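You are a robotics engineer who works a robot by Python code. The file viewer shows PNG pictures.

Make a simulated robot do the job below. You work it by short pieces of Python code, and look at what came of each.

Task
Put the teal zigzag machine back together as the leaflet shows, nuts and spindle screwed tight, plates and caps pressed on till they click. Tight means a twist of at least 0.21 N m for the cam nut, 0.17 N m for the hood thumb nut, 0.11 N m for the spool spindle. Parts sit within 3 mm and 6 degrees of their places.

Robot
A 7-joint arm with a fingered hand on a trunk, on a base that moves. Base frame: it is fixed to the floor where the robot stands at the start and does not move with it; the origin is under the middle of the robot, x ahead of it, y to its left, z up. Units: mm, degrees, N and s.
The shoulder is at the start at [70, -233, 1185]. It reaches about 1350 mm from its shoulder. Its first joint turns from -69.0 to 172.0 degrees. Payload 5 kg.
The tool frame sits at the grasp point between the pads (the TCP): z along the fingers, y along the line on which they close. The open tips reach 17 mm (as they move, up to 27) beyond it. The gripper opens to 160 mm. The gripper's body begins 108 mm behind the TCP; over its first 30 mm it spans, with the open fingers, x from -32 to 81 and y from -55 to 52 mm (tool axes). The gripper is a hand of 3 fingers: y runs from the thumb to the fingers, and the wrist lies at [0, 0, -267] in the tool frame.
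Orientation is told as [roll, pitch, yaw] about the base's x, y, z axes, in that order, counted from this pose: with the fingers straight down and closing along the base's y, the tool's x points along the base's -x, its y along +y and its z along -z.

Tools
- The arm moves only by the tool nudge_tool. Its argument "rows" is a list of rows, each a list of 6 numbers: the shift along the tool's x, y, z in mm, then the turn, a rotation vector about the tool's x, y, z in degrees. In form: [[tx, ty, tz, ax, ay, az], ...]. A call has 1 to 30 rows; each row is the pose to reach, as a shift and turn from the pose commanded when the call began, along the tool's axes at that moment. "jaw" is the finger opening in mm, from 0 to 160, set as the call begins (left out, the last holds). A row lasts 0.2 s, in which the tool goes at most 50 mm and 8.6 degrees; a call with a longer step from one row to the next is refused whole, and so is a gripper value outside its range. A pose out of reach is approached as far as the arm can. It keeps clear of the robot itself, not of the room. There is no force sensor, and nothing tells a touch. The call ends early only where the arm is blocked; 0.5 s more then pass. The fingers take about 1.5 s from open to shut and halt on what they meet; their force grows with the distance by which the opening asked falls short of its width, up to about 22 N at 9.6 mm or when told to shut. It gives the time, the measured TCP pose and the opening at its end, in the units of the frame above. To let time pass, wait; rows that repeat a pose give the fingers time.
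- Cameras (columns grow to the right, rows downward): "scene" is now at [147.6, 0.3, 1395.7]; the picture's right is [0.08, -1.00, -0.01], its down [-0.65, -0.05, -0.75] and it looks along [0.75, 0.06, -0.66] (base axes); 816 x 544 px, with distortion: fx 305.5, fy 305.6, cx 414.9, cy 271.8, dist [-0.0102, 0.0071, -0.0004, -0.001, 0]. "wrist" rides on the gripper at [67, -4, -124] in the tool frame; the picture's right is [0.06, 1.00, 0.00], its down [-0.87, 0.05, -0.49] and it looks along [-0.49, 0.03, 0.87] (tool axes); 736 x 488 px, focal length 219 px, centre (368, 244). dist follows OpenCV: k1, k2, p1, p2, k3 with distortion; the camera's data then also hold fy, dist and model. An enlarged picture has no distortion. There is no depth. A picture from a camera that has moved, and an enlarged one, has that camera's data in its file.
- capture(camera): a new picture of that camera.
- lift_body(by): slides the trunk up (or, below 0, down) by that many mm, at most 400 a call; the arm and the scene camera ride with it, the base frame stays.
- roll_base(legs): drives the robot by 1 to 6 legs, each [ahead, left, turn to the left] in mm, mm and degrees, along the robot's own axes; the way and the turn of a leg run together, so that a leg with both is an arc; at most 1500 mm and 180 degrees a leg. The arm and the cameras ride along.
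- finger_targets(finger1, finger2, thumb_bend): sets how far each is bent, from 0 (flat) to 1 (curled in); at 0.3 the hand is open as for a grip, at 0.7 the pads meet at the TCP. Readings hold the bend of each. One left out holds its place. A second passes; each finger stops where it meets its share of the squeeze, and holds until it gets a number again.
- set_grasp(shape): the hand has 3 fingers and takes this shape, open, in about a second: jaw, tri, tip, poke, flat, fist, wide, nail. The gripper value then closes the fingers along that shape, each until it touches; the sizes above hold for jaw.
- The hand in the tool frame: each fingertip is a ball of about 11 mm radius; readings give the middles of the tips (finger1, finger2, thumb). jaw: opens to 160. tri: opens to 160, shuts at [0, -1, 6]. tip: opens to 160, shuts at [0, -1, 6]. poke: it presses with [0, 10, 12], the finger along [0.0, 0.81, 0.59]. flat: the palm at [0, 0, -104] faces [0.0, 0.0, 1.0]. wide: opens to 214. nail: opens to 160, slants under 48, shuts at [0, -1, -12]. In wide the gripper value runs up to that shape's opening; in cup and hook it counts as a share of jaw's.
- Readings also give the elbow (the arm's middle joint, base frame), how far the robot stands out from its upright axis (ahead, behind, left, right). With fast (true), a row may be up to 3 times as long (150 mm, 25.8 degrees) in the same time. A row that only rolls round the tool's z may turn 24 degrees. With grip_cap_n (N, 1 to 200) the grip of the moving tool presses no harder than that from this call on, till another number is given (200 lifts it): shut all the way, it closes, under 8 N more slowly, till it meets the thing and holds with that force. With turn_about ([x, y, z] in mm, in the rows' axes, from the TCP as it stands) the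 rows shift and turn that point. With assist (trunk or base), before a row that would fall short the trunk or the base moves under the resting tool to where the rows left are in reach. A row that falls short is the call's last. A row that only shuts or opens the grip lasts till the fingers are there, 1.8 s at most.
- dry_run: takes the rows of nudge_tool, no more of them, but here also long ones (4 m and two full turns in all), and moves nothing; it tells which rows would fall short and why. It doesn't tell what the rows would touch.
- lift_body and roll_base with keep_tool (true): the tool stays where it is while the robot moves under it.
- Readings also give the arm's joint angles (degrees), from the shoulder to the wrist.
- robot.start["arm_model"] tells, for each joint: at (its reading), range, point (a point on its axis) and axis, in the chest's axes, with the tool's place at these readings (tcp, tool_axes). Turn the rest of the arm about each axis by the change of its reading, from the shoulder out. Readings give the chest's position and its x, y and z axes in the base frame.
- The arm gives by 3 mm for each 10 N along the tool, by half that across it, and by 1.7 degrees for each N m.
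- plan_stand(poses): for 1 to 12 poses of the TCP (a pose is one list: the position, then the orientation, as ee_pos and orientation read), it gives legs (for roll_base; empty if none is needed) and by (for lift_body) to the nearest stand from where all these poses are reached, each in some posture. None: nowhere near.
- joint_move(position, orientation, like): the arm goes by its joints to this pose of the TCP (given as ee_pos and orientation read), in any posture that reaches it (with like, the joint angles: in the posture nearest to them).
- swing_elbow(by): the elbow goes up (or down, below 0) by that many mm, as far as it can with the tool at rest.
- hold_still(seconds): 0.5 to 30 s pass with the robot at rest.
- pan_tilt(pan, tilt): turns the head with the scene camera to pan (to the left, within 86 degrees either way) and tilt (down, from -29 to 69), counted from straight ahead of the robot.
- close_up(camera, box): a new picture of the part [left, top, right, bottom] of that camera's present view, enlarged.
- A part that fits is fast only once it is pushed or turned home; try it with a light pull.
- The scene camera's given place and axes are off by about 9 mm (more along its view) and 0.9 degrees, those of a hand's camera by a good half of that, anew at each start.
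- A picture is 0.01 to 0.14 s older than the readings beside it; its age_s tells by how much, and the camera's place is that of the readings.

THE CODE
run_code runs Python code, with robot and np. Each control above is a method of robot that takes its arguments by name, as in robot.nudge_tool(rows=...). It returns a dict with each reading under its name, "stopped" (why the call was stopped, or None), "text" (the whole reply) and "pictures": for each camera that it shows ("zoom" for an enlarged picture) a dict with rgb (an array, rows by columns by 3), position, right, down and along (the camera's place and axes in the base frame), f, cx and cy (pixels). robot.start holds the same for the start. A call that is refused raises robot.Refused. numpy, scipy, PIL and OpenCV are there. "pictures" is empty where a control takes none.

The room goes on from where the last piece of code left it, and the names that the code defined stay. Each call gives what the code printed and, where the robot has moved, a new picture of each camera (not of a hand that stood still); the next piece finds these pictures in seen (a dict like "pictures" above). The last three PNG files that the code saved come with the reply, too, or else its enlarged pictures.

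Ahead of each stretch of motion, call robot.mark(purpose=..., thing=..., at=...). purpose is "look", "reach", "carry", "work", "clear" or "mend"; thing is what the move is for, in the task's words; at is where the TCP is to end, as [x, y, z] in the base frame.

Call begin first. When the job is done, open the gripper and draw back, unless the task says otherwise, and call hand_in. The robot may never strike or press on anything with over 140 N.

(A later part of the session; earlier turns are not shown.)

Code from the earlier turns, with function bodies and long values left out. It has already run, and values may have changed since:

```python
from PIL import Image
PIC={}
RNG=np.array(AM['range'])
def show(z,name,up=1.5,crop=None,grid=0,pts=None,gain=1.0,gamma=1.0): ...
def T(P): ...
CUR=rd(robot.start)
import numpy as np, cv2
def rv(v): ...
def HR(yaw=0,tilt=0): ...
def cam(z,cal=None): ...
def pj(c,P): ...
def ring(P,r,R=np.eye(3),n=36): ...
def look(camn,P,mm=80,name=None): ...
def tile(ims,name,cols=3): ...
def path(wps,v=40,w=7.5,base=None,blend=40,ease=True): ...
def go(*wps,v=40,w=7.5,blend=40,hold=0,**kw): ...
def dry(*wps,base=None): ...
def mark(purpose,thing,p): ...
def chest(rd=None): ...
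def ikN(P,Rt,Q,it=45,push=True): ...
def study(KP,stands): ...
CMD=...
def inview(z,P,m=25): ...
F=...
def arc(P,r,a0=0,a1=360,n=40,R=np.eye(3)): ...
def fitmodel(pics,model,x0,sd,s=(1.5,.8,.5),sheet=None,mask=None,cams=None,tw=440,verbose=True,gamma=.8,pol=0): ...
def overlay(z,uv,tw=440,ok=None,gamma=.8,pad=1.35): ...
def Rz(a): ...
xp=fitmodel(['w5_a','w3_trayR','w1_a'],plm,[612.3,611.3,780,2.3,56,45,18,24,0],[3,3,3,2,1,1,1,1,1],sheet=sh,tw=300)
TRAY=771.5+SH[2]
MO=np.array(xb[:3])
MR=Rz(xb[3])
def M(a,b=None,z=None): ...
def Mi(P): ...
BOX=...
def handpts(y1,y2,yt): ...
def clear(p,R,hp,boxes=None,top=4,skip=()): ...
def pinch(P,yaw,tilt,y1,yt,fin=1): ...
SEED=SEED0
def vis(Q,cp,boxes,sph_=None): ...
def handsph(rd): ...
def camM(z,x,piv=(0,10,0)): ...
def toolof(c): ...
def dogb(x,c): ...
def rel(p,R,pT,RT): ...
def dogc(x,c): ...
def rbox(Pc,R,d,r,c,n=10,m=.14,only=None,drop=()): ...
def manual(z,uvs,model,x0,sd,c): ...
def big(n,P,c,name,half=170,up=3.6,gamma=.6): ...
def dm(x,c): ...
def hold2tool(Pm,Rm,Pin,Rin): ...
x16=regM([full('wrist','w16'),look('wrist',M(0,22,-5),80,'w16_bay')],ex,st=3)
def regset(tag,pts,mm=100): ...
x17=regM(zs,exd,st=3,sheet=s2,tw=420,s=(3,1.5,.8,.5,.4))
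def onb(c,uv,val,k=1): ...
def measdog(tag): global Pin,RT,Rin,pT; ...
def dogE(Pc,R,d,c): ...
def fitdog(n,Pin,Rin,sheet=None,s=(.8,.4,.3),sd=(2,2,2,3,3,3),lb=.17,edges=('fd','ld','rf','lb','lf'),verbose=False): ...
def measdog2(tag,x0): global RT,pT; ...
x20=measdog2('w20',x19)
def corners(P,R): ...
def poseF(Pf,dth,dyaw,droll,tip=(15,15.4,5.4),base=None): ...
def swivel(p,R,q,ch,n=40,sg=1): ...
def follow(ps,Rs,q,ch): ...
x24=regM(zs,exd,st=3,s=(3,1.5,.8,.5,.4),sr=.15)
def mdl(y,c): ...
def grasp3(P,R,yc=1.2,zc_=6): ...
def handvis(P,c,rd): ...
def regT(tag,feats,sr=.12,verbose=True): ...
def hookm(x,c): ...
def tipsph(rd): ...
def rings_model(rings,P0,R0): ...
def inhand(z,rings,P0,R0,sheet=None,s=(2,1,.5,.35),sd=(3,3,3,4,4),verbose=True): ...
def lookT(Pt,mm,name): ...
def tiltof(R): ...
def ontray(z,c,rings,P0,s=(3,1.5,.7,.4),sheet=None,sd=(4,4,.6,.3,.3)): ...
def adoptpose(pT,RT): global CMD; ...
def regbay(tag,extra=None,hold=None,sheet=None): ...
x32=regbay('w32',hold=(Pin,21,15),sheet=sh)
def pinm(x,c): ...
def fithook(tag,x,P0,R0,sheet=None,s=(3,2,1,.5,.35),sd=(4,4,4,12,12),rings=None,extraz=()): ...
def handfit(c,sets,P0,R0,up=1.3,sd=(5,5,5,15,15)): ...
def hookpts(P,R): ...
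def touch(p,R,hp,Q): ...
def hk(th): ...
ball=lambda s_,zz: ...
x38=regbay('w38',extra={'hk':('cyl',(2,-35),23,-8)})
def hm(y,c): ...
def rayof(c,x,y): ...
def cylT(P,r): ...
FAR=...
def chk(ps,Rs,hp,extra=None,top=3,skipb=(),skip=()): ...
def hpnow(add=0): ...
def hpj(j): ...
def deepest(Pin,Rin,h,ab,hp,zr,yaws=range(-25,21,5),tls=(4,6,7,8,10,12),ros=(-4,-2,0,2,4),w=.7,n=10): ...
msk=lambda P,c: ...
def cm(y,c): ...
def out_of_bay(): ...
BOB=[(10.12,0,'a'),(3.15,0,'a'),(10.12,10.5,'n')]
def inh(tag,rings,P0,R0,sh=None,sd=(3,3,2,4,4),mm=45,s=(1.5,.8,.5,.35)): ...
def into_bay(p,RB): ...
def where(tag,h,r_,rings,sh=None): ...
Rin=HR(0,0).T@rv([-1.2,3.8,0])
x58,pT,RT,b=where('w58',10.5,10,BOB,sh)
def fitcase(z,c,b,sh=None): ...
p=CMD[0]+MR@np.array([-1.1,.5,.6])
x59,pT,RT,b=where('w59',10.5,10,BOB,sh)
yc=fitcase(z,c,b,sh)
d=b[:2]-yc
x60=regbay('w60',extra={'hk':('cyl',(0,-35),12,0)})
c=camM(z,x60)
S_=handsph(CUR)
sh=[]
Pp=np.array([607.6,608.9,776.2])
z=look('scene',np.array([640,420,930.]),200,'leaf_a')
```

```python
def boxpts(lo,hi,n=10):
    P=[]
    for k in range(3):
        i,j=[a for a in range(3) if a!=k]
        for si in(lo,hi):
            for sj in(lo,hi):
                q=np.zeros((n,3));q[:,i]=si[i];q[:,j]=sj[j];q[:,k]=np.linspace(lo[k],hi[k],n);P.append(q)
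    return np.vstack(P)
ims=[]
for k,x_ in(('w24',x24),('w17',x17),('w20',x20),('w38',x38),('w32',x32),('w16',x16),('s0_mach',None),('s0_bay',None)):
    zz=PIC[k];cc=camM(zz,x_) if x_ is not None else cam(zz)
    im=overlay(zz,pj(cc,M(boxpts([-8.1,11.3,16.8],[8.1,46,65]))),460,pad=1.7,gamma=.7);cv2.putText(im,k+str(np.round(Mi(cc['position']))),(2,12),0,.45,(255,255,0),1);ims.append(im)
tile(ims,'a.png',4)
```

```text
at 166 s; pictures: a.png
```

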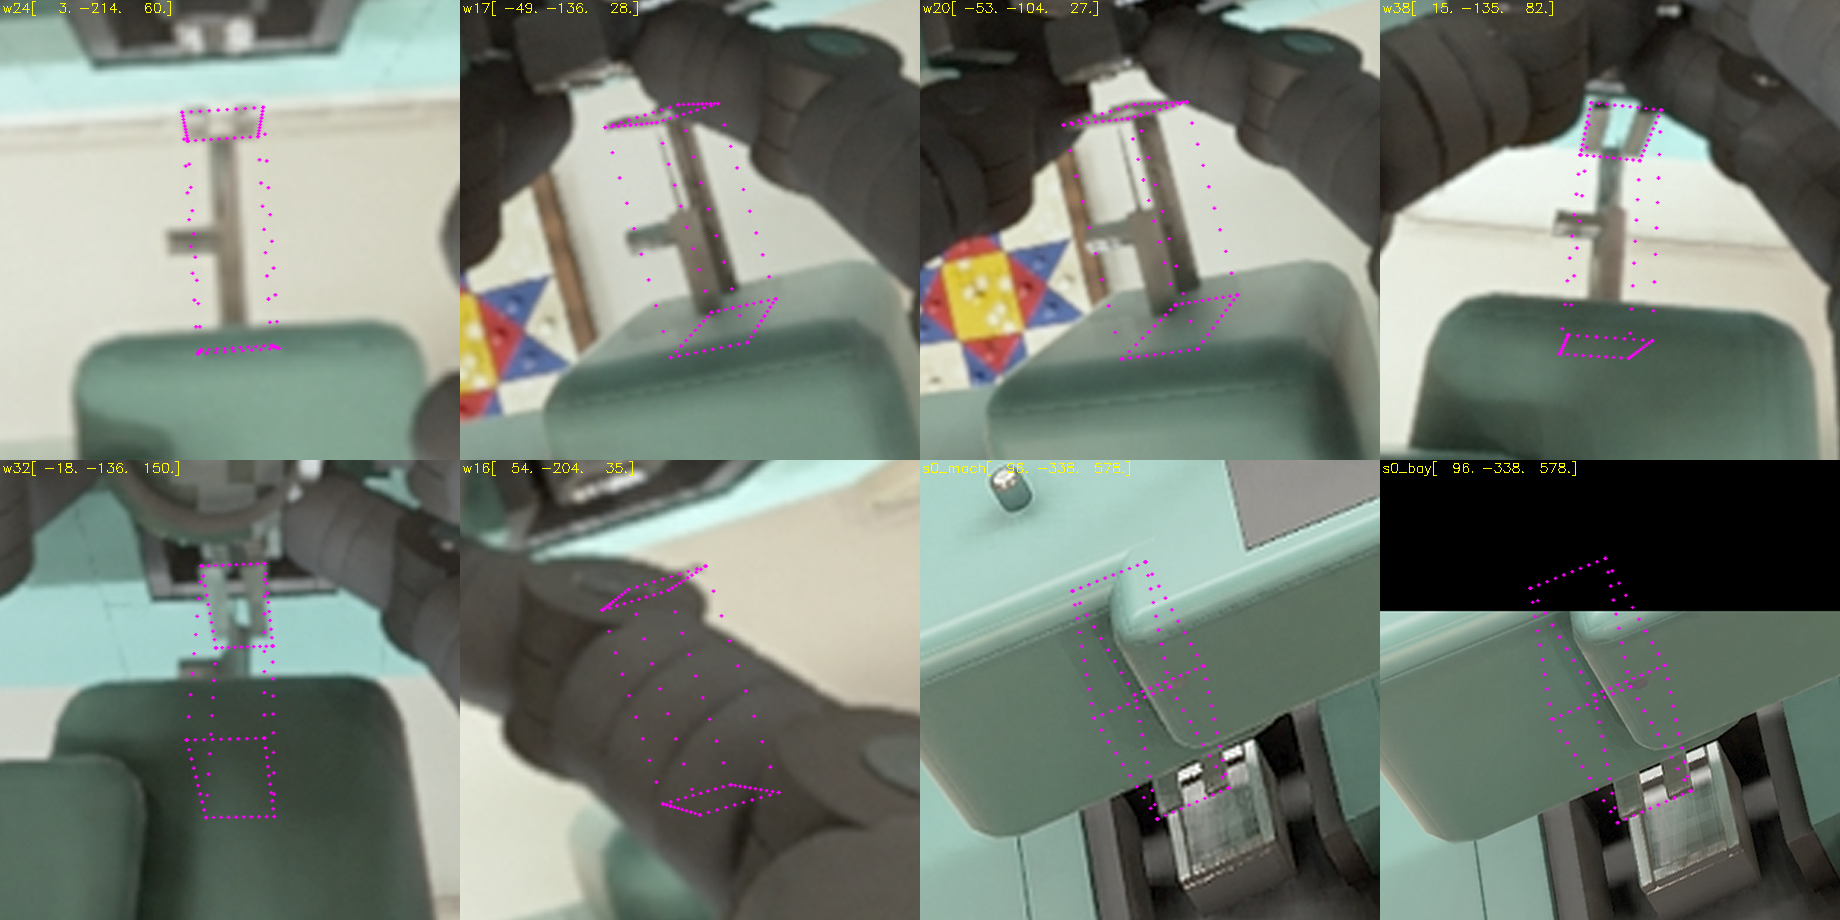

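```python
BOX['bars']=([-3,20,17],[3,43,65],0);BOX['clamp']=([0,20,38],[13,26,46],0)
def platepose(lean,a0,slope,y1=32.5,yt=33.5,y2=45,zf=-3.0,da=0,db=0):
    "plate's front bottom edge at zf; pinch at a0"
    Rp=MR@rv([slope,0,0]);Pc=M((da,.55+db,zf))+Rp@np.array([0,22.75,2.6])
    p,R=pinch(Pc+Rp@np.array([a0,0,3.4]),-90+.99,lean,y1,yt);m=Pc+Rp@np.array([a0,0,3.4]);Q=MR@rv([slope,0,0])@MR.T
    return m+Q@(p-m),Q@R
for lean in(35,40,45,50,55):
  for a0 in(0,-6,-12):
    for y2 in(45,70):
        hp=handpts(32.5,y2,33.5);hp[0][:,3]-=.5
        p,R=platepose(lean,a0,10.5);print(lean,a0,y2,clear(p,R,hp,top=4),np.round(Mi(p+R@np.array([70,0,-126]))))
KP={}
for lean in(35,45):
    KP[f'm{lean}']=platepose(lean,0,10.5);KP[f'tL{lean}']=pinch(Pp+[0,0,3.4],-87.5,lean,32.5,33.5);KP[f'tR{lean}']=pinch(Pp+[0,0,3.4],92.5,lean,32.5,33.5)
ch=chest();print(ch[0],CUR['joint angles'])
for k,(p,R) in KP.items():
    for sd_ in([103,17,-118,122,-66,-11,108],[104,54,-125,90,-65,7,35]):
        Q,e,m,ps_=ikN((ch[1].T@(p-ch[0]))[None],(ch[1].T@R)[None],np.array([sd_],float),push=False);W=ps_[0]@ch[1].T+ch[0];print(k,np.round(Q[0]),np.round(e,1),np.round(m),'elbow',np.round(W[3]),'wrist',np.round(W[5]))
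print(RNG.T)
Image.fromarray(np.zeros((8,8,3),np.uint8)).save('a.png')
```

```text
35 0 45 [(-22.2, 'f2p', 'head'), (-7.1, 'f2m', 'head'), (-3.9, 'f1p', 'head'), (-2.1, 'palm', 'head')] [-125.   19.   80.]
35 0 70 [(-21.6, 'f2p', 'head'), (-4.8, 'f2m', 'head'), (-3.9, 'f1p', 'head'), (-2.1, 'palm', 'head')] [-125.   19.   80.]
35 -6 45 [(-21.4, 'f2p', 'head'), (-7.1, 'f2m', 'head'), (0.1, 'f1p', 'head'), (0.5, 'thtip', 'case')] [-131.   19.   80.]
35 -6 70 [(-20.2, 'f2p', 'head'), (-4.8, 'f2m', 'head'), (0.1, 'f1p', 'head'), (0.5, 'thtip', 'case')] [-131.   19.   80.]
35 -12 45 [(-16.7, 'f2p', 'head'), (-7.1, 'f2m', 'head'), (1.7, 'thtip', 'case'), (2.6, 'f1tip', 'bedB')] [-137.   19.   80.]
35 -12 70 [(-15.1, 'f2p', 'head'), (-4.8, 'f2m', 'head'), (1.7, 'thtip', 'case'), (2.6, 'f1tip', 'bedB')] [-137.   19.   80.]
40 0 45 [(-19.9, 'f2p', 'head'), (-7.0, 'f2m', 'head'), (-0.0, 'f1p', 'head'), (0.1, 'thtip', 'case')] [-131.   21.   69.]
40 0 70 [(-19.0, 'f2p', 'head'), (-4.7, 'f2m', 'head'), (-0.0, 'f1p', 'head'), (0.1, 'thtip', 'case')] [-131.   21.   69.]
40 -6 45 [(-16.4, 'f2p', 'head'), (-7.0, 'f2m', 'head'), (0.5, 'thtip', 'case'), (2.1, 'f1tip', 'bars')] [-137.   21.   69.]
40 -6 70 [(-14.6, 'f2p', 'head'), (-4.7, 'f2m', 'head'), (0.5, 'thtip', 'case'), (2.1, 'f1tip', 'bars')] [-137.   21.   69.]
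40 -12 45 [(-12.9, 'f2p', 'head'), (-7.0, 'f2m', 'head'), (1.7, 'thtip', 'case'), (2.6, 'f1tip', 'bedB')] [-143.   21.   69.]
40 -12 70 [(-11.1, 'f2p', 'head'), (-4.7, 'f2m', 'head'), (1.7, 'thtip', 'case'), (2.6, 'f1tip', 'bedB')] [-143.   21.   69.]
45 0 45 [(-15.9, 'f2p', 'head'), (-6.8, 'f2m', 'head'), (0.1, 'thtip', 'case'), (1.6, 'thd', 'case')] [-136.   23.   58.]
45 0 70 [(-13.9, 'f2p', 'head'), (-4.4, 'f2m', 'head'), (0.1, 'thtip', 'case'), (1.6, 'thd', 'case')] [-136.   23.   58.]
45 -6 45 [(-11.9, 'f2p', 'head'), (-6.8, 'f2m', 'head'), (0.5, 'thtip', 'case'), (1.8, 'f2d', 'head')] [-142.   23.   58.]
45 -6 70 [(-10.0, 'f2p', 'head'), (-4.4, 'f2m', 'head'), (0.5, 'thtip', 'case'), (2.1, 'f1tip', 'bars')] [-142.   23.   58.]
45 -12 45 [(-9.1, 'f2p', 'head'), (-6.8, 'f2m', 'head'), (1.7, 'thtip', 'case'), (1.8, 'f2d', 'head')] [-148.   23.   58.]
45 -12 70 [(-6.6, 'f2p', 'head'), (-4.3, 'f2m', 'head'), (1.7, 'thtip', 'case'), (2.6, 'f1tip', 'bedB')] [-148.   23.   58.]
50 0 45 [(-11.1, 'f2p', 'head'), (-6.5, 'f2m', 'head'), (0.1, 'thtip', 'case'), (1.3, 'thd', 'case')] [-140.   25.   46.]
50 0 70 [(-9.0, 'f2p', 'head'), (-4.1, 'f2m', 'head'), (0.1, 'thtip', 'case'), (1.3, 'thd', 'case')] [-140.   25.   46.]
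50 -6 45 [(-8.6, 'f2p', 'head'), (-6.5, 'f2m', 'head'), (0.5, 'thtip', 'case'), (1.4, 'f2d', 'head')] [-146.   25.   46.]
50 -6 70 [(-6.0, 'f2p', 'head'), (-3.9, 'f2m', 'head'), (0.5, 'thtip', 'case'), (1.9, 'thd', 'case')] [-146.   25.   46.]
50 -12 45 [(-6.3, 'f2m', 'head'), (-5.1, 'f2p', 'head'), (1.4, 'f2d', 'head'), (1.7, 'thtip', 'case')] [-152.   25.   46.]
50 -12 70 [(-2.1, 'f2m', 'head'), (-2.1, 'f2p', 'head'), (1.7, 'thtip', 'case'), (2.6, 'f1tip', 'bedB')] [-152.   25.   46.]
55 0 45 [(-8.2, 'f2p', 'head'), (-6.1, 'f2m', 'head'), (0.1, 'thtip', 'case'), (1.0, 'thd', 'case')] [-142.   27.   34.]
55 0 70 [(-5.5, 'f2p', 'head'), (-3.5, 'f2m', 'head'), (0.1, 'thtip', 'case'), (1.0, 'thd', 'case')] [-142.   27.   34.]
55 -6 45 [(-6.0, 'f2m', 'head'), (-4.9, 'f2p', 'head'), (0.5, 'thtip', 'case'), (1.2, 'f2d', 'head')] [-148.   27.   34.]
55 -6 70 [(-1.8, 'f2m', 'head'), (-1.8, 'f2p', 'head'), (0.5, 'thtip', 'case'), (1.7, 'thd', 'case')] [-148.   27.   34.]
55 -12 45 [(-5.8, 'f2m', 'head'), (-1.7, 'f2p', 'head'), (0.1, 'thm', 'bedL'), (1.2, 'f2d', 'head')] [-154.   27.   34.]
55 -12 70 [(0.1, 'thm', 'bedL'), (0.2, 'f2m', 'head'), (1.5, 'f2p', 'head'), (1.7, 'thtip', 'case')] [-154.   27.   34.]
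[ -22.19 -179.96 1280.  ] [103.0, 16.6, -118.0, 122.0, -66.9, -11.2, 108.5]
m35 [ 106.   -9. -129.  101.  -84.    6. -152.] [0.] [0.] elbow [  91.  424. 1406.] wrist [-176.  430. 1050.]
m35 [ 106.   -9. -129.  101.  -84.    6. -152.] [0.] [0.] elbow [  91.  424. 1406.] wrist [-176.  430. 1050.]
tL35 [ 102.   45. -136.   86.  -73.  -18.  143.] [0.] [11.] elbow [ 584.  299. 1339.] wrist [ 458.  593. 1006.]
tL35 [  95.   49. -123.   85.  -80.  -24.  140.] [0.] [4.] elbow [ 608.  280. 1295.] wrist [ 458.  593. 1006.]
tR35 [  99.   53. -143.   58.  -42.   62.  -61.] [0.] [4.] elbow [ 638.  245. 1309.] wrist [ 757.  625. 1006.]
tR35 [  98.   53. -140.   57.  -46.   61.  -64.] [0.] [7.] elbow [ 639.  245. 1302.] wrist [ 757.  625. 1006.]
m45 [ 107.  -19. -137.   96.  -84.   15. -153.] [0.] [0.] elbow [   0.  396. 1410.] wrist [-214.  434. 1021.]
m45 [ 107.  -19. -137.   96.  -84.   15. -153.] [0.] [0.] elbow [   0.  396. 1410.] wrist [-214.  434. 1021.]
tL45 [ 100.   39. -139.   86.  -78.  -23.  150.] [0.] [6.] elbow [ 542.  335. 1332.] wrist [421. 592. 977.]
tL45 [  95.   43. -129.   85.  -84.  -28.  148.] [0.] [0.] elbow [ 567.  318. 1297.] wrist [421. 592. 977.]
tR45 [  94.   52. -143.   51.  -34.   75.  -58.] [0.] [4.] elbow [ 634.  251. 1277.] wrist [794. 626. 977.]
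tR45 [  93.   52. -141.   50.  -39.   75.  -62.] [0.] [6.] elbow [ 632.  254. 1273.] wrist [794. 626. 977.]
[[ -66.  -23. -147.    2.  -84. -115. -172.]
 [ 170.  147.  147.  144.   84.  115.  172.]]
at 166 s; pictures: a.png
```

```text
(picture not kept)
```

```python
def platepose(lean,inc,a0,slope=0,y1=32.5,yt=33.5,zc_=11.9,da=0,db=0):
    Rp=MR@rv([slope,0,0])@rv([0,-inc,0]);m=M((da,23.3+db,0))+Rp@np.array([a0,0,3.4]);m[2]=MO[2]+zc_
    p,R=pinch(m,-90+.99,lean,y1,yt);Q=MR@rv([slope,0,0])@MR.T
    return m+Q@(p-m),Q@R,m-Rp@np.array([a0,0,3.4]),Rp
for lean in(45,50,55,60):
  for a0 in(0,-5):
    for slope in(0,-4):
      for y1 in(32.5,40):
        o=[]
        for y2 in(45,90):
            yt=66-y1;hp=handpts(y1,y2,yt);hp[0][:,3]-=.5
            p,R,_,_=platepose(lean,15,a0,slope,y1,yt,11.);o.append([c for c in clear(p,R,hp,top=6) if c[2] in('head','arm','foot','clamp') or c[1] not in('f1tip','thtip','f1d','thd')][:2])
        print(lean,a0,slope,y1,o)
p,R,_,_=platepose(52,15,0)
Qs=np.array([[103,17,-118,122,-66,-11,108],[107,-19,-137,96,-84,15,-153],[90,-10,-100,100,-60,0,-153],[130,-10,-140,100,-60,30,-153],[60,10,-70,100,-60,0,-153],[20,30,-30,100,-60,0,-153.],[150,0,-140,100,-30,30,-153]])
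Q,e,m,ps_=ikN(np.tile(ch[1].T@(p-ch[0]),(7,1)),np.tile(ch[1].T@R,(7,1,1)),Qs.astype(float),it=80)
for i in range(7): W=ps_[i]@ch[1].T+ch[0];print(np.round(Q[i]),round(e[i],1),round(m[i]),'elbow',np.round(W[3]),'wrist',np.round(W[5]))
Image.fromarray(np.zeros((8,8,3),np.uint8)).save('a.png')
```

```text
45 0 0 32.5 [[(-1.6, 'f2p', 'head'), (6.6, 'f2m', 'head')], [(1.8, 'f2p', 'head'), (13.1, 'f2m', 'head')]]
45 0 0 40 [[(-7.0, 'f2p', 'head'), (-0.3, 'f2m', 'head')], [(-3.6, 'f2p', 'head'), (5.8, 'f2m', 'head')]]
45 0 -4 32.5 [[(3.9, 'f2p', 'head'), (10.8, 'thtip', 'foot')], [(6.6, 'f2p', 'head'), (10.8, 'thtip', 'foot')]]
45 0 -4 40 [[(-2.4, 'f2p', 'head'), (4.3, 'f2m', 'head')], [(1.3, 'f2p', 'head'), (10.8, 'f2m', 'head')]]
45 -5 0 32.5 [[(1.0, 'f2p', 'head'), (6.6, 'f2m', 'head')], [(4.5, 'f2p', 'head'), (13.1, 'f2m', 'head')]]
45 -5 0 40 [[(-4.9, 'f2p', 'head'), (-0.3, 'f2m', 'head')], [(-0.5, 'f2p', 'head'), (5.8, 'f2m', 'head')]]
45 -5 -4 32.5 [[(5.8, 'f2p', 'head'), (10.9, 'thtip', 'foot')], [(9.5, 'f2p', 'head'), (10.9, 'thtip', 'foot')]]
45 -5 -4 40 [[(-0.1, 'f2p', 'head'), (4.2, 'f2m', 'head')], [(4.0, 'f2p', 'head'), (10.7, 'f2m', 'head')]]
50 0 0 32.5 [[(2.0, 'f2p', 'head'), (6.8, 'f2m', 'head')], [(6.0, 'f2p', 'head'), (13.1, 'f2m', 'head')]]
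50 0 0 40 [[(-3.9, 'f2p', 'head'), (-0.2, 'f2m', 'head')], [(0.5, 'f2p', 'head'), (5.8, 'f2m', 'head')]]
50 0 -4 32.5 [[(6.9, 'f2p', 'head'), (10.8, 'thtip', 'foot')], [(10.6, 'f2p', 'head'), (10.8, 'thtip', 'foot')]]
50 0 -4 40 [[(0.5, 'f2p', 'head'), (4.4, 'f2m', 'head')], [(5.2, 'f2p', 'head'), (10.7, 'f2m', 'head')]]
50 -5 0 32.5 [[(4.3, 'f2p', 'head'), (6.8, 'f2m', 'head')], [(8.8, 'f2p', 'head'), (13.3, 'f2m', 'head')]]
50 -5 0 40 [[(-1.6, 'f2p', 'head'), (-0.2, 'f2m', 'head')], [(3.7, 'f2p', 'head'), (6.1, 'f2m', 'head')]]
50 -5 -4 32.5 [[(8.8, 'f2p', 'head'), (10.9, 'thtip', 'foot')], [(10.9, 'thtip', 'foot'), (12.0, 'f1m', 'bedB')]]
50 -5 -4 40 [[(2.9, 'f2p', 'head'), (4.3, 'f2m', 'head')], [(7.7, 'f2p', 'head'), (10.9, 'f2m', 'head')]]
55 0 0 32.5 [[(5.2, 'f2p', 'head'), (7.0, 'f2m', 'head')], [(9.8, 'f2p', 'head'), (13.4, 'f2m', 'head')]]
55 0 0 40 [[(-1.2, 'f2p', 'head'), (-0.0, 'f2m', 'head')], [(4.4, 'f2p', 'head'), (6.3, 'f2m', 'head')]]
55 0 -4 32.5 [[(9.4, 'f2p', 'head'), (10.7, 'f1m', 'bedB')], [(10.7, 'f1m', 'bedB'), (10.8, 'thtip', 'foot')]]
55 0 -4 40 [[(3.1, 'f2p', 'head'), (4.6, 'f2m', 'head')], [(8.7, 'f2p', 'head'), (10.8, 'thtip', 'foot')]]
55 -5 0 32.5 [[(7.0, 'f2m', 'head'), (7.2, 'f2p', 'head')], [(12.7, 'f2p', 'head'), (14.1, 'f1m', 'bedB')]]
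55 -5 0 40 [[(-0.0, 'f2m', 'head'), (1.5, 'f2p', 'head')], [(7.1, 'f2p', 'head'), (7.7, 'f2m', 'head')]]
55 -5 -4 32.5 [[(10.7, 'f1m', 'bedB'), (10.9, 'thtip', 'foot')], [(10.7, 'f1m', 'bedB'), (10.9, 'thtip', 'foot')]]
55 -5 -4 40 [[(4.6, 'f2m', 'head'), (5.3, 'f2p', 'head')], [(10.9, 'f1m', 'bedB'), (10.9, 'thtip', 'foot')]]
60 0 0 32.5 [[(7.3, 'f2m', 'head'), (7.6, 'f2p', 'head')], [(12.7, 'f1m', 'bedB'), (13.3, 'f2p', 'head')]]
60 0 0 40 [[(0.4, 'f2m', 'head'), (1.6, 'f2p', 'head')], [(7.7, 'f2p', 'head'), (8.0, 'f2m', 'head')]]
60 0 -4 32.5 [[(9.3, 'f1m', 'bedB'), (10.8, 'thtip', 'foot')], [(9.3, 'f1m', 'bedB'), (10.8, 'thtip', 'foot')]]
60 0 -4 40 [[(5.1, 'f2m', 'head'), (5.6, 'f2p', 'head')], [(9.4, 'f1m', 'bedB'), (10.8, 'thtip', 'foot')]]
60 -5 0 32.5 [[(7.4, 'f2m', 'head'), (9.9, 'f2p', 'head')], [(11.7, 'thm', 'bedL'), (12.7, 'f1m', 'bedB')]]
60 -5 0 40 [[(1.1, 'f2m', 'head'), (3.1, 'f2tip', 'bars')], [(10.2, 'f2m', 'head'), (10.2, 'f2p', 'head')]]
60 -5 -4 32.5 [[(9.3, 'f1m', 'bedB'), (10.9, 'thtip', 'foot')], [(9.3, 'f1m', 'bedB'), (10.9, 'thtip', 'foot')]]
60 -5 -4 40 [[(4.8, 'f2tip', 'bars'), (5.5, 'f2d', 'bars')], [(9.4, 'f1m', 'bedB'), (10.9, 'thtip', 'foot')]]
[ 107.  -23. -144.   87.  -84.   28. -168.] 16.7 0 elbow [ -36.  382. 1400.] wrist [-223.  484. 1009.]
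[ 107.  -23. -144.   87.  -84.   28. -168.] 16.7 0 elbow [ -36.  382. 1400.] wrist [-223.  484. 1009.]
[ 107.  -23. -144.   87.  -84.   28. -168.] 16.7 0 elbow [ -36.  382. 1400.] wrist [-223.  484. 1009.]
[ 107.  -23. -144.   87.  -84.   28. -168.] 16.7 0 elbow [ -36.  382. 1400.] wrist [-223.  484. 1009.]
[ 107.  -23. -144.   87.  -84.   28. -168.] 16.7 0 elbow [ -36.  382. 1400.] wrist [-223.  484. 1009.]
[ 107.  -23. -144.   87.  -84.   28. -168.] 16.7 0 elbow [ -36.  382. 1400.] wrist [-223.  484. 1009.]
[ 107.  -23. -144.   87.  -84.   28. -168.] 16.7 0 elbow [ -36.  382. 1400.] wrist [-223.  484. 1009.]
at 166 s; pictures: a.png
```

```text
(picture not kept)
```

```python
print(CUR['trunk travel left (down, up)'],CUR['stands out'],CUR['robot x, y, heading'],T(np.r_[CUR['robot x, y, heading'][:2],0]))
p,R,_,_=platepose(50,14,0,-3)
KP={'m':(p,R),'m_out':(p+[-80,0,10],R),'tL':pinch(Pp+[0,0,3.4],-87.5,35,32.5,33.5),'tR':pinch(Pp+[0,0,3.4],92.5,35,32.5,33.5),'slide':(np.array([707,828,795.]),HR(-90,0))}
SEED_=SEED.copy();SEED=np.array([[107,-10,-130,96,-70,15,-153],[100,45,-130,80,-60,0,0.],[-20,130,15,110,-65,25,40],[20,40,-30,110,-30,0,60]])
st=[(u,v,h,zc_) for u in(-22,-100,-180) for v in(-180,-240) for h in(0,12,25) for zc_ in(1130,1200,1280,1360)]
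Q,m,ps_=study(KP,st)
for i,s_ in enumerate(st):
    if m[i,0,0]>2 : print(s_,'m',np.round(Q[i,0,0]),np.round(m[i,0]),'out',np.round(m[i,1,0]),'tL',np.round(m[i,2,:2].max()),'tR',np.round(m[i,3,:2].max()),'slide',np.round(m[i,4,:2].max()))
print(np.round(m[2,0]),np.round(Q[2,0]))
Image.fromarray(np.zeros((8,8,3),np.uint8)).save('a.png')
```

```text
[-671.0, 269.0] [689.0, 280.0, 280.0, 455.0] [-171.0, -73.3, 31.4] [ -27.17 -184.05    0.  ]
(-22, -180, 12, 1130) m [ 123.  -11. -145.  102.  -80.   37. -168.] [  2.   2. -53.   2.] out 2.0 tL -1.0 tR 5.0 slide -35.0
(-22, -180, 12, 1200) m [ 116.  -11. -145.  100.  -81.   33. -165.] [  2.   2. -55.   2.] out 2.0 tL 2.0 tR 12.0 slide -24.0
(-100, -180, 0, 1130) m [ 124.  -17. -142.  102.  -80.   33. -172.] [  4.   4. -63.   4.] out -0.0 tL 5.0 tR -6.0 slide -54.0
(-100, -180, 0, 1200) m [ 117.  -17. -143.   99.  -80.   29. -169.] [  4.   4. -66.   4.] out -0.0 tL 7.0 tR 3.0 slide -54.0
(-100, -180, 0, 1280) m [ 108.  -17. -144.   95.  -82.   24. -168.] [  2.   2. -73.   2.] out -1.0 tL 11.0 tR 7.0 slide -54.0
(-180, -180, 0, 1130) m [ 124.  -10. -144.  108.  -79.   27. -172.] [  3.   3. -51.   3.] out 5.0 tL 6.0 tR -47.0 slide -66.0
(-180, -180, 0, 1200) m [ 117.  -10. -144.  105.  -80.   23. -169.] [  3.   3. -54.   3.] out 4.0 tL 10.0 tR -27.0 slide -62.0
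(-180, -180, 0, 1280) m [ 109.  -10. -145.  101.  -81.   18. -167.] [  2.   2. -61.   2.] out 3.0 tL 14.0 tR -10.0 slide -57.0
[ -1.  -1. -86. -62.] [[ 107.  -23. -143.   87.  -84.   28. -170.]
 [ 107.  -23. -143.   87.  -84.   28. -170.]
 [ -66.  147.   54.  104.  -84.   14. -153.]
 [  36.   -4.  -50.   98.  -13. -115.   56.]]
at 166 s; pictures: a.png
```

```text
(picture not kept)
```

```python
SEED=SEED_
Ps=np.array([707,828,775.]);ims=[];ks=[]
for k,zz in PIC.items():
    cc=cam(zz)
    if inview(zz,Ps,20):
        res=np.linalg.norm(Ps-cc['position'])/cc['f']
        ks.append((res,k))
ks.sort();print(ks[:20])
for res,k in ks[:12]:
    zz=PIC[k];cc=cam(zz);im=overlay(zz,pj(cc,Ps+np.array([[-34,-42,-4],[34,42,-4],[34,-42,-4],[-34,42,-4]])),440,pad=1.2);cv2.putText(im,k+str(np.round(cc['position'])),(2,12),0,.45,(255,255,0),1);ims.append(im)
tile(ims,'a.png',4)
```

```text
[(np.float64(0.42094379480756083), 'w1_d'), (np.float64(0.5627730047447684), 'w4_trayR'), (np.float64(0.6155421235903009), 's1_trayB'), (np.float64(0.6215240907584408), 's0_trayB'), (np.float64(0.6971438639564229), 'w3_trayR'), (np.float64(0.739857702708475), 's3_trayB'), (np.float64(0.7399519052786724), 's5_hand'), (np.float64(0.8616131657541827), 'w1_tray'), (np.float64(1.1406987188149533), 'w19_r2'), (np.float64(1.1453144708946013), 'w18_r2'), (np.float64(1.152894168529555), 'w20_r2'), (np.float64(1.152915930639872), 'w21_r2'), (np.float64(1.358184311379773), 'w17_r1'), (np.float64(1.3645123631963454), 'w9_pr'), (np.float64(1.442477108545917), 'w5_handw'), (np.float64(1.7936542837365246), 'w52'), (np.float64(1.8222316764453381), 'w51'), (np.float64(1.8521008352669537), 'w47'), (np.float64(1.885250274069389), 'w5'), (np.float64(2.0249552918530114), 'w39')]
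at 166 s; pictures: a.png
```

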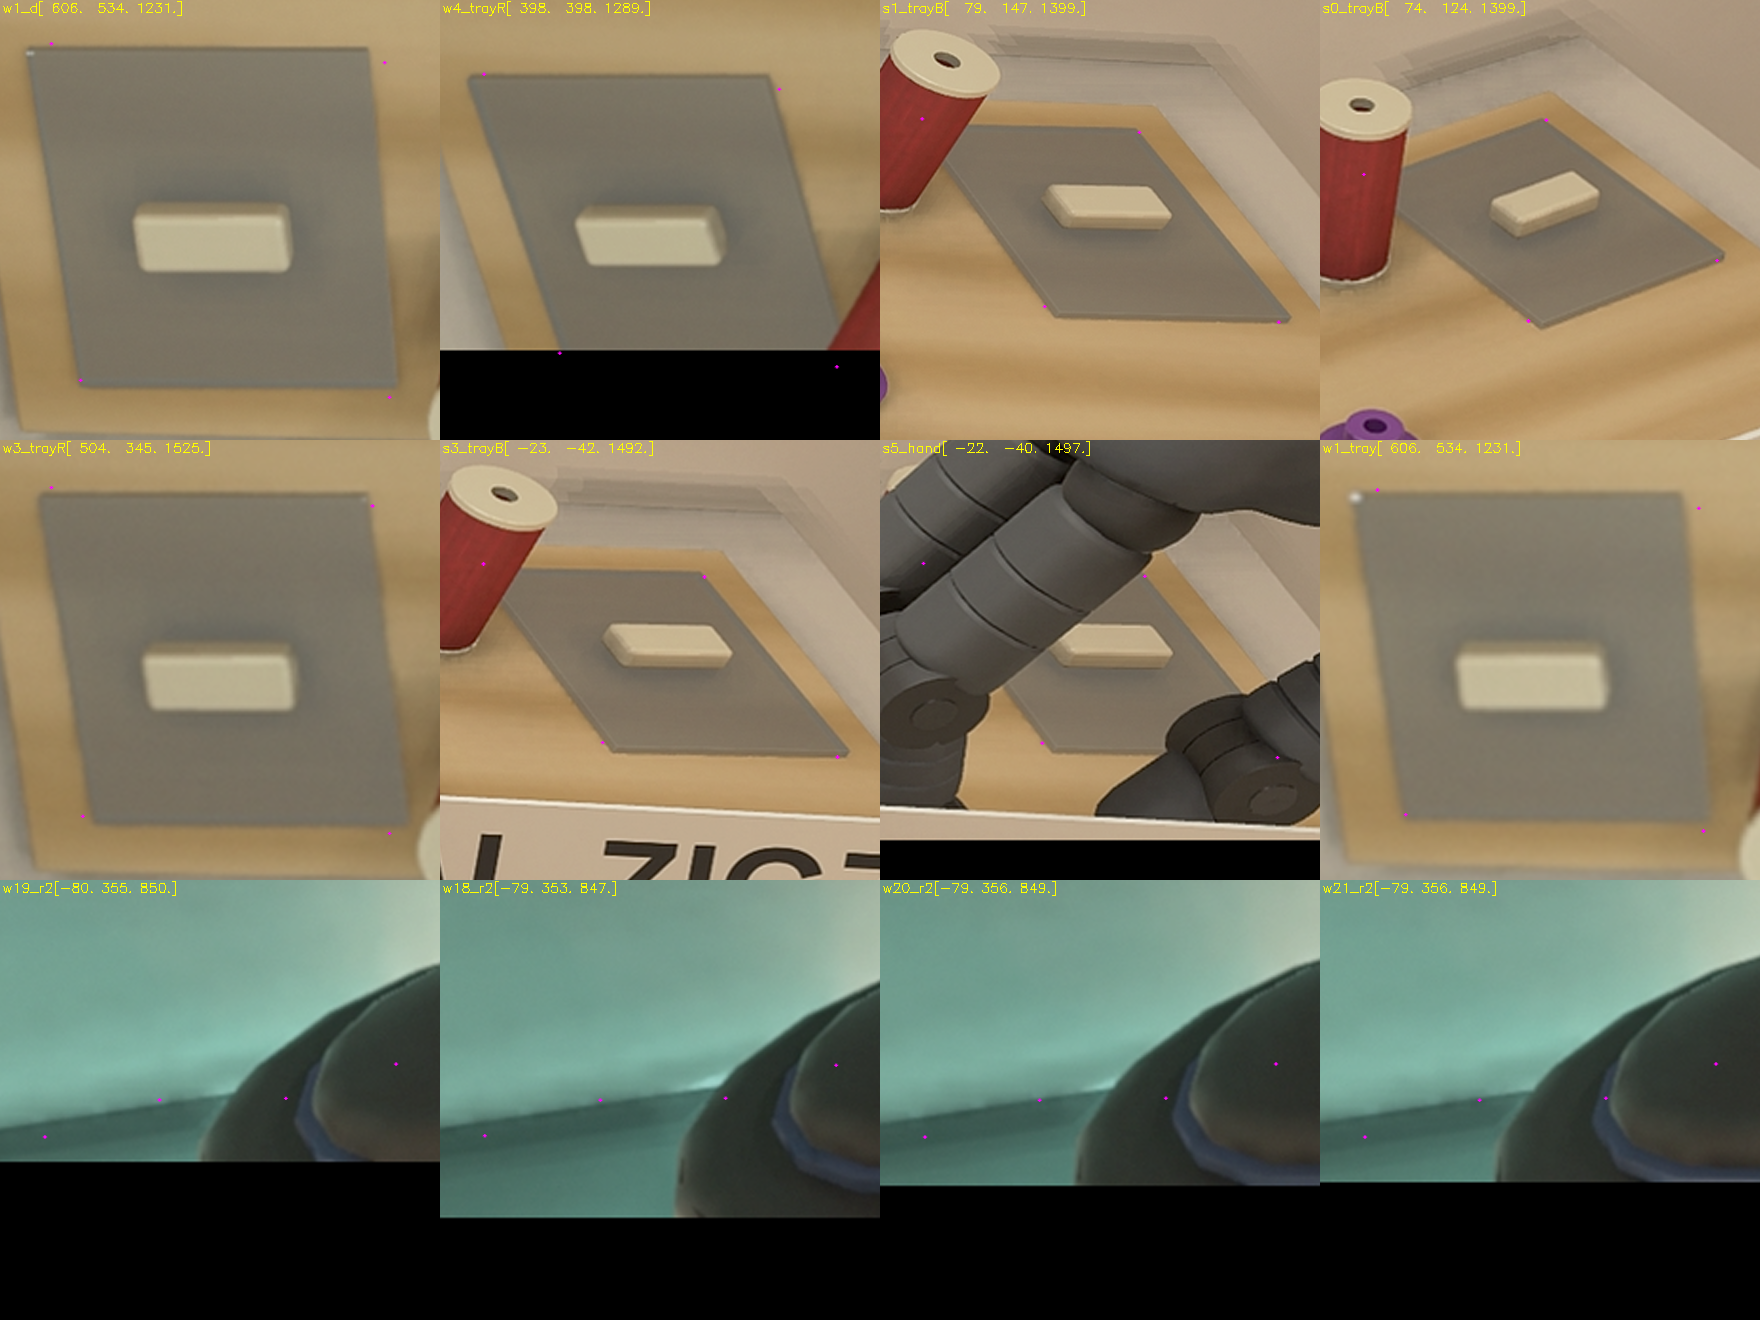

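```python
ks=['w1_d','w4_trayR','s1_trayB','s0_trayB','s3_trayB','w3_trayR']
spool={'s':cylT(F['spool'][0],15)}
def plm2(x,c): return rbox(np.array([x[0],x[1],TRAY+x[5]/2]),Rz(x[2]),[x[3],x[4],x[5]],.3,c,n=14,m=.06)
sh=[];xs_=fitmodel(ks,plm2,[710,829.5,2.4,69,84,3],[3,3,1,3,3,.5],s=(4,2,1.2,.8),sheet=sh,mask=lambda P,c:vis(Mi(P),Mi(c['position']),spool),tw=300)
def knm(x,c): return rbox(np.array([x[0],x[1],x[2]-x[5]/2]),Rz(xs_[2]),[x[3],x[4],x[5]],1.5,c,n=10,m=.15)
xk=fitmodel(ks,knm,[xs_[0],xs_[1],783,30,14,7],[1,1,4,3,3,3],s=(3,2,1.2,.8,.6),sheet=sh,tw=300);tile(sh,'a.png',6)
ims=[]
for k in('s1_trayB','s0_trayB','w4_trayR','w52','w51'):
    zz=PIC[k];cc=cam(zz);P=np.array([xk[0],xk[1],xk[2]-6]);ims.append(overlay(zz,pj(cc,np.array([P+[-20,0,0],P+[20,0,0],P+[0,0,15],P-[0,0,15]])),600,pad=1.2))
tile(ims,'b.png')
```

```text
fit [708.07 827.8    3.42  70.02  84.2    3.01] inl ['33/84', '54/54', '64/64', '59/64', '65/66', '28/81']
fit [708.91 828.38 778.77  31.35  13.14   2.63] inl ['60/60', '59/60', '60/60', '60/60', '54/60', '20/33']
at 166 s; pictures: a.png, b.png
```

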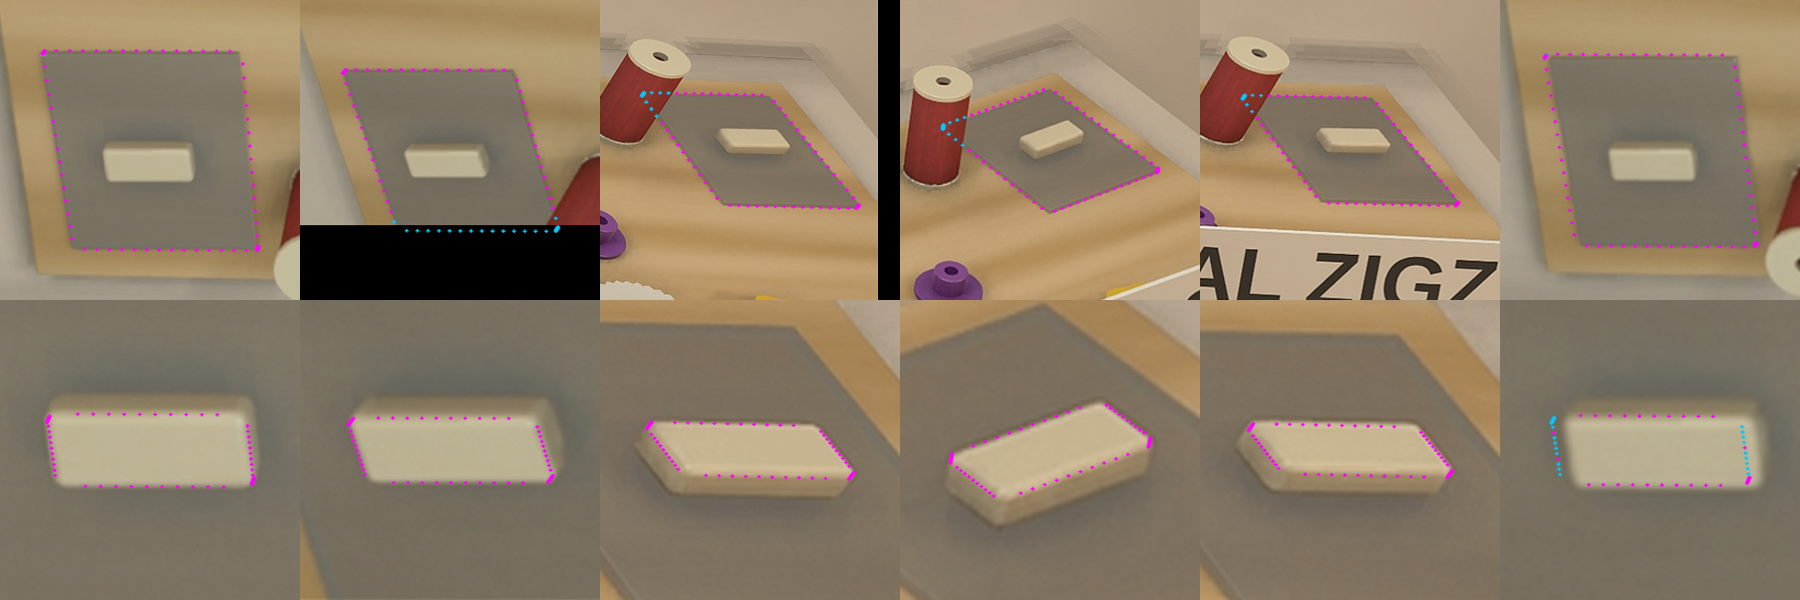

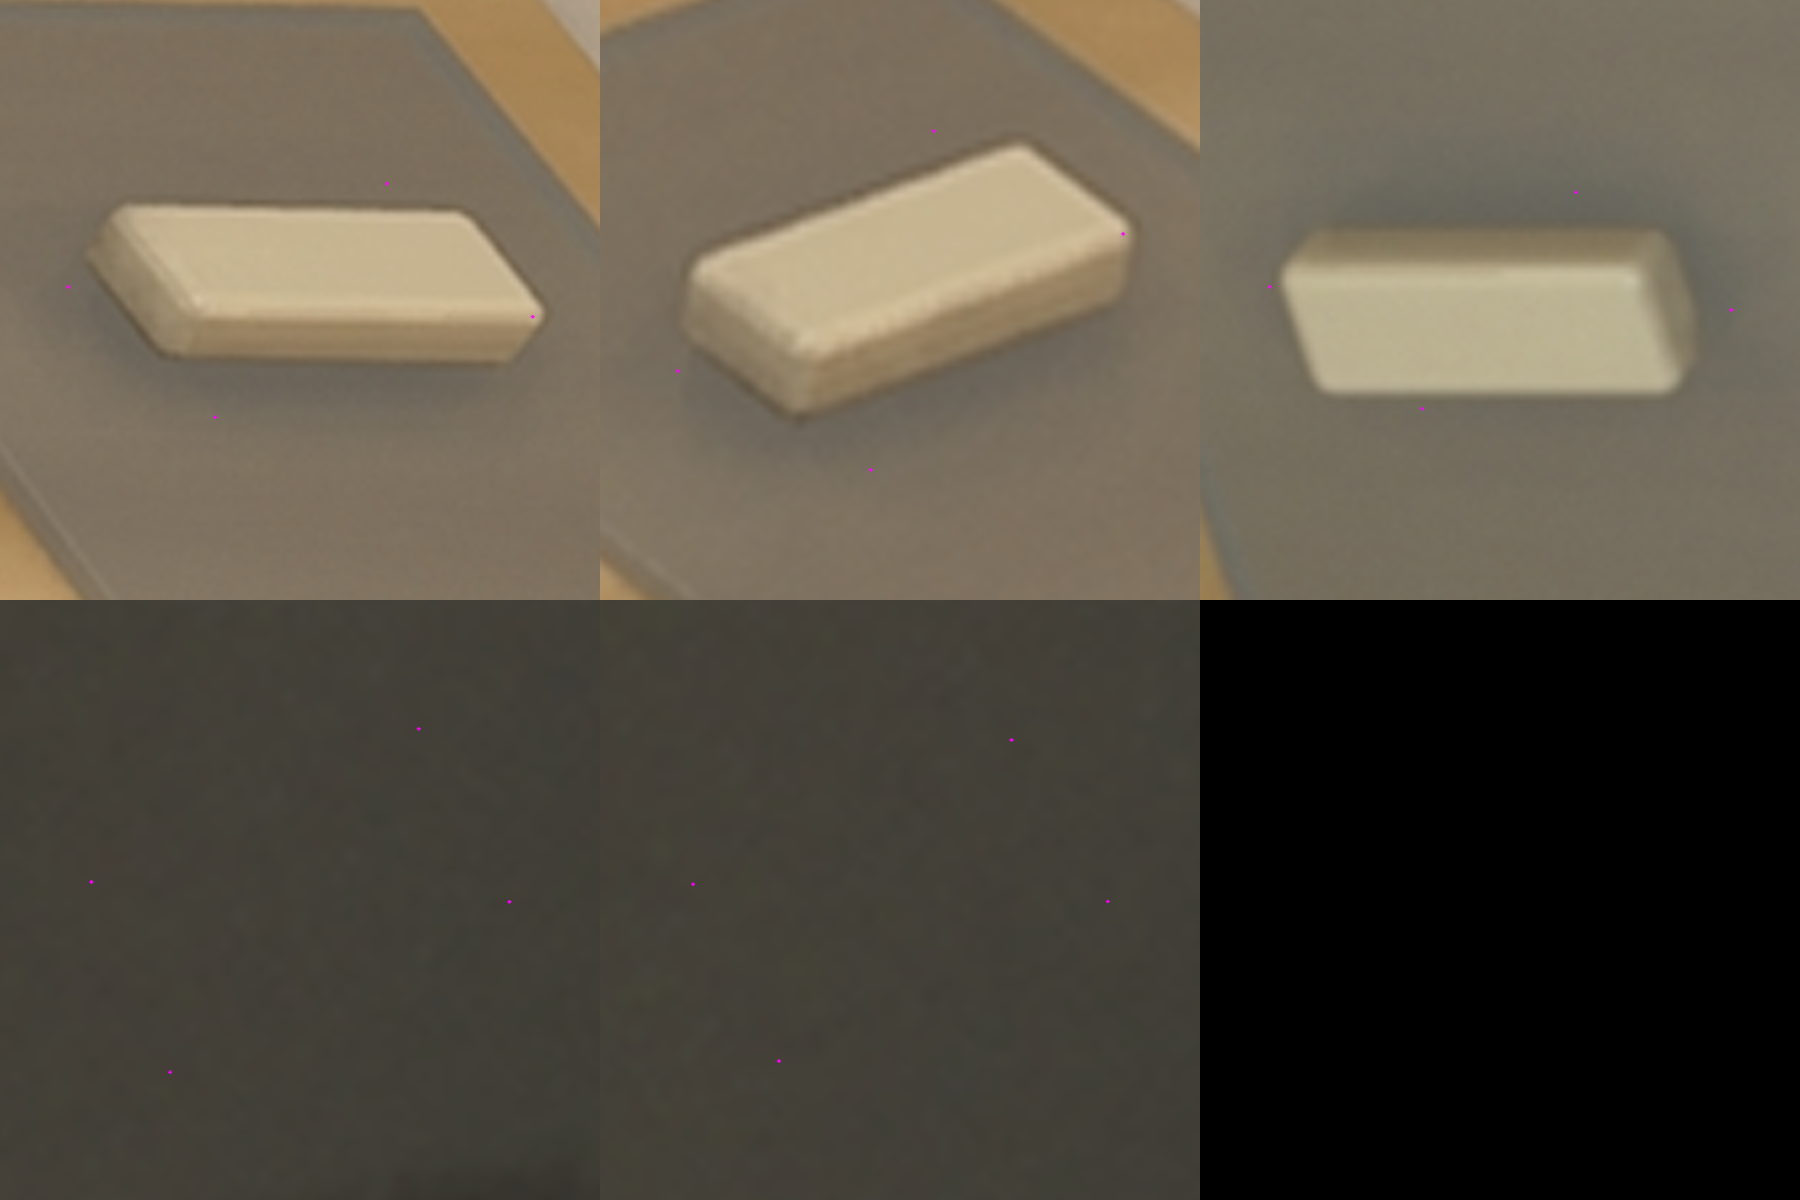

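```python
ims=[]
for k in('w1','w4','w3','s1','s3','w47'):
    zz=PIC[k];cc=cam(zz)
    L1=np.array([[u,905,761.5] for u in range(400,900,25)]);L2=np.array([[u,905,zz_] for u in(708,) for zz_ in range(760,1200,25)])
    uv=pj(cc,np.vstack([L1,L2]));ce=pj(cc,np.array([700,905,900.]))[0];h=110 if k[0]=='w' else 150
    Mx=np.array([[300/h,0,300-300/h*ce[0]],[0,300/h,300-300/h*ce[1]]]);im=cv2.warpAffine(zz['rgb'],Mx,(600,600),flags=cv2.INTER_CUBIC)
    for q in uv@Mx[:,:2].T+Mx[:,2]: cv2.circle(im,(int(q[0]),int(q[1])),2,(255,0,255),-1)
    cv2.putText(im,k+str(np.round(cc['position']))+str(np.round(ce,1)),(2,12),0,.45,(255,255,0),1);ims.append(im)
tile(ims,'a.png')
```

```text
at 166 s; pictures: a.png
```

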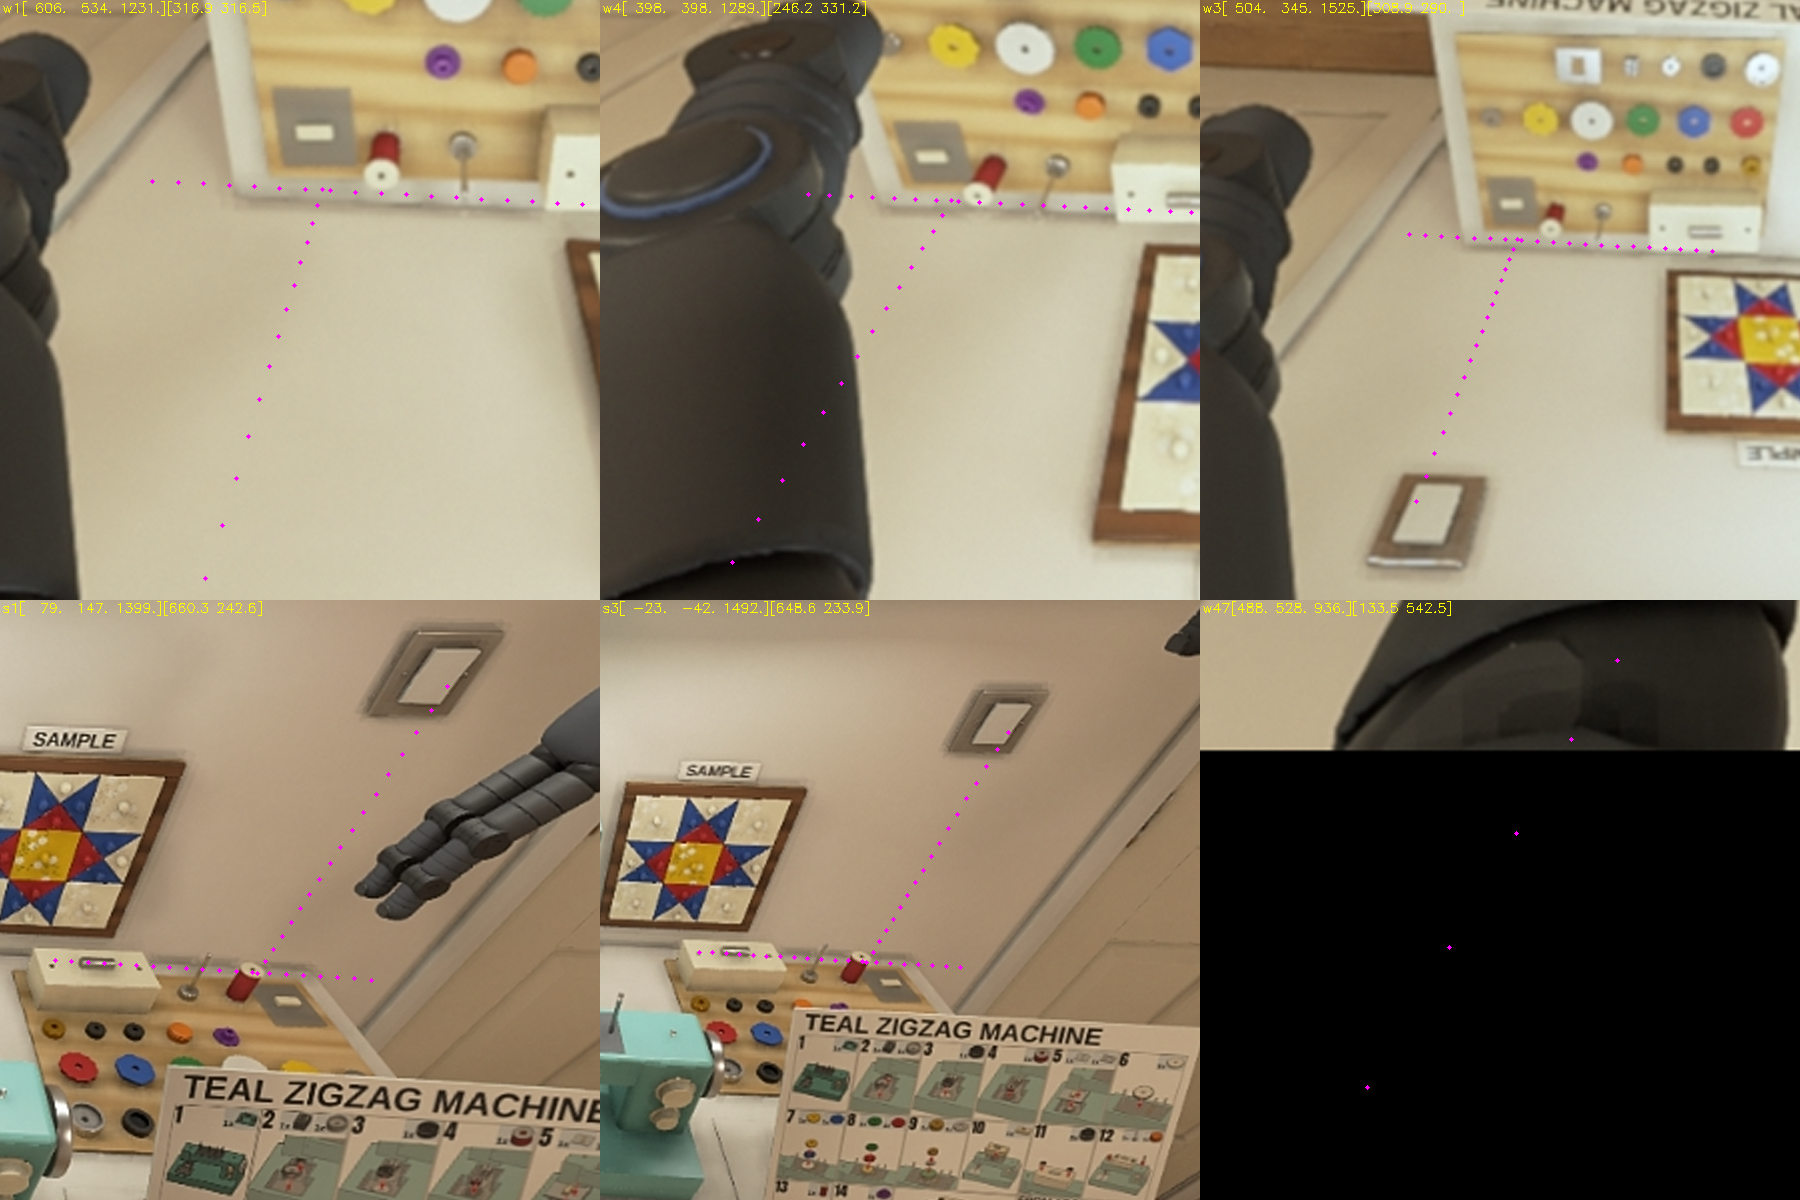

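```python
FAR['wall']=([-700,452,-60],[900,520,900],0);FAR['spool']=cylT(F['spool'][0],15);FAR['spindle']=cylT(np.array([572,836,850.]),4);FAR['hoodT']=(list(Mi([345,795,768])),list(Mi([500,856,840])),0)
pT,RT=toolof(camM('w60',x60));adoptpose(pT,RT)
Pk=np.array([708.6,828.2,779.6]);RS=HR(-90+3.2,0)
w1=[(CMD[0]+[0,-3,20],CMD[1]),(CMD[0]+[0,-25,60],CMD[1]),(M((4,-80,160)),HR(-10,10))]
w2=[(M((60,-60,240)),HR(-20,7)),(np.array([300,600,1070]),HR(-55,0)),(np.array([600,760,1000]),RS),(Pk+[0,0,110],RS),(Pk+[0,0,35],RS)]
r=dry(*(w1+w2+[(Pk+[0,0,-8],RS)]))
ps,Rs=path(w1+w2,45,7.5,blend=25);print(chk(ps,Rs,hpj(26),top=5))
p,R=Pk+[0,0,-8],RS
Q,e,m,ps_=ikN((ch[1].T@(p-ch[0]))[None],(ch[1].T@R)[None],np.array([[104,54,-125,90,-65,7,100.]]));W=ps_[0]@ch[1].T+ch[0];print(np.round(Q[0]),e,m,np.round(W[[0,3,5]]))
Image.fromarray(np.zeros((8,8,3),np.uint8)).save('a.png')
```

```text
would fall short: row 8, 9 (row 8: joint 3 at its end (1 is at the shoulder); short by 65.0 mm and 0.0 degrees; the last pose is in reach with the trunk moved by -50.0 mm; with assist the robot looks for a place from which the rows are in reach)
fingertips at the last pose, as now bent (base frame): [[1084.0, -146.0, 769.0], [1102.0, -170.0, 768.0], [1059.0, -181.0, 770.0]]
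[(7.4, 'f2m', 'head', 1), (12.1, 'thtip', 'bedR', 1), (12.7, 'palm', 'arm', 1), (13.5, 'f1tip', 'lF', 1), (20.2, 'f1tip', 'bedF', 1)]
[  82.   29. -147.   10.   -3.   74.  145.] [208.75] [0.] [[ 117. -113. 1281.]
 [ 463.  377. 1179.]
 [ 694.  828. 1064.]]
at 166 s; pictures: scene, wrist, a.png
```

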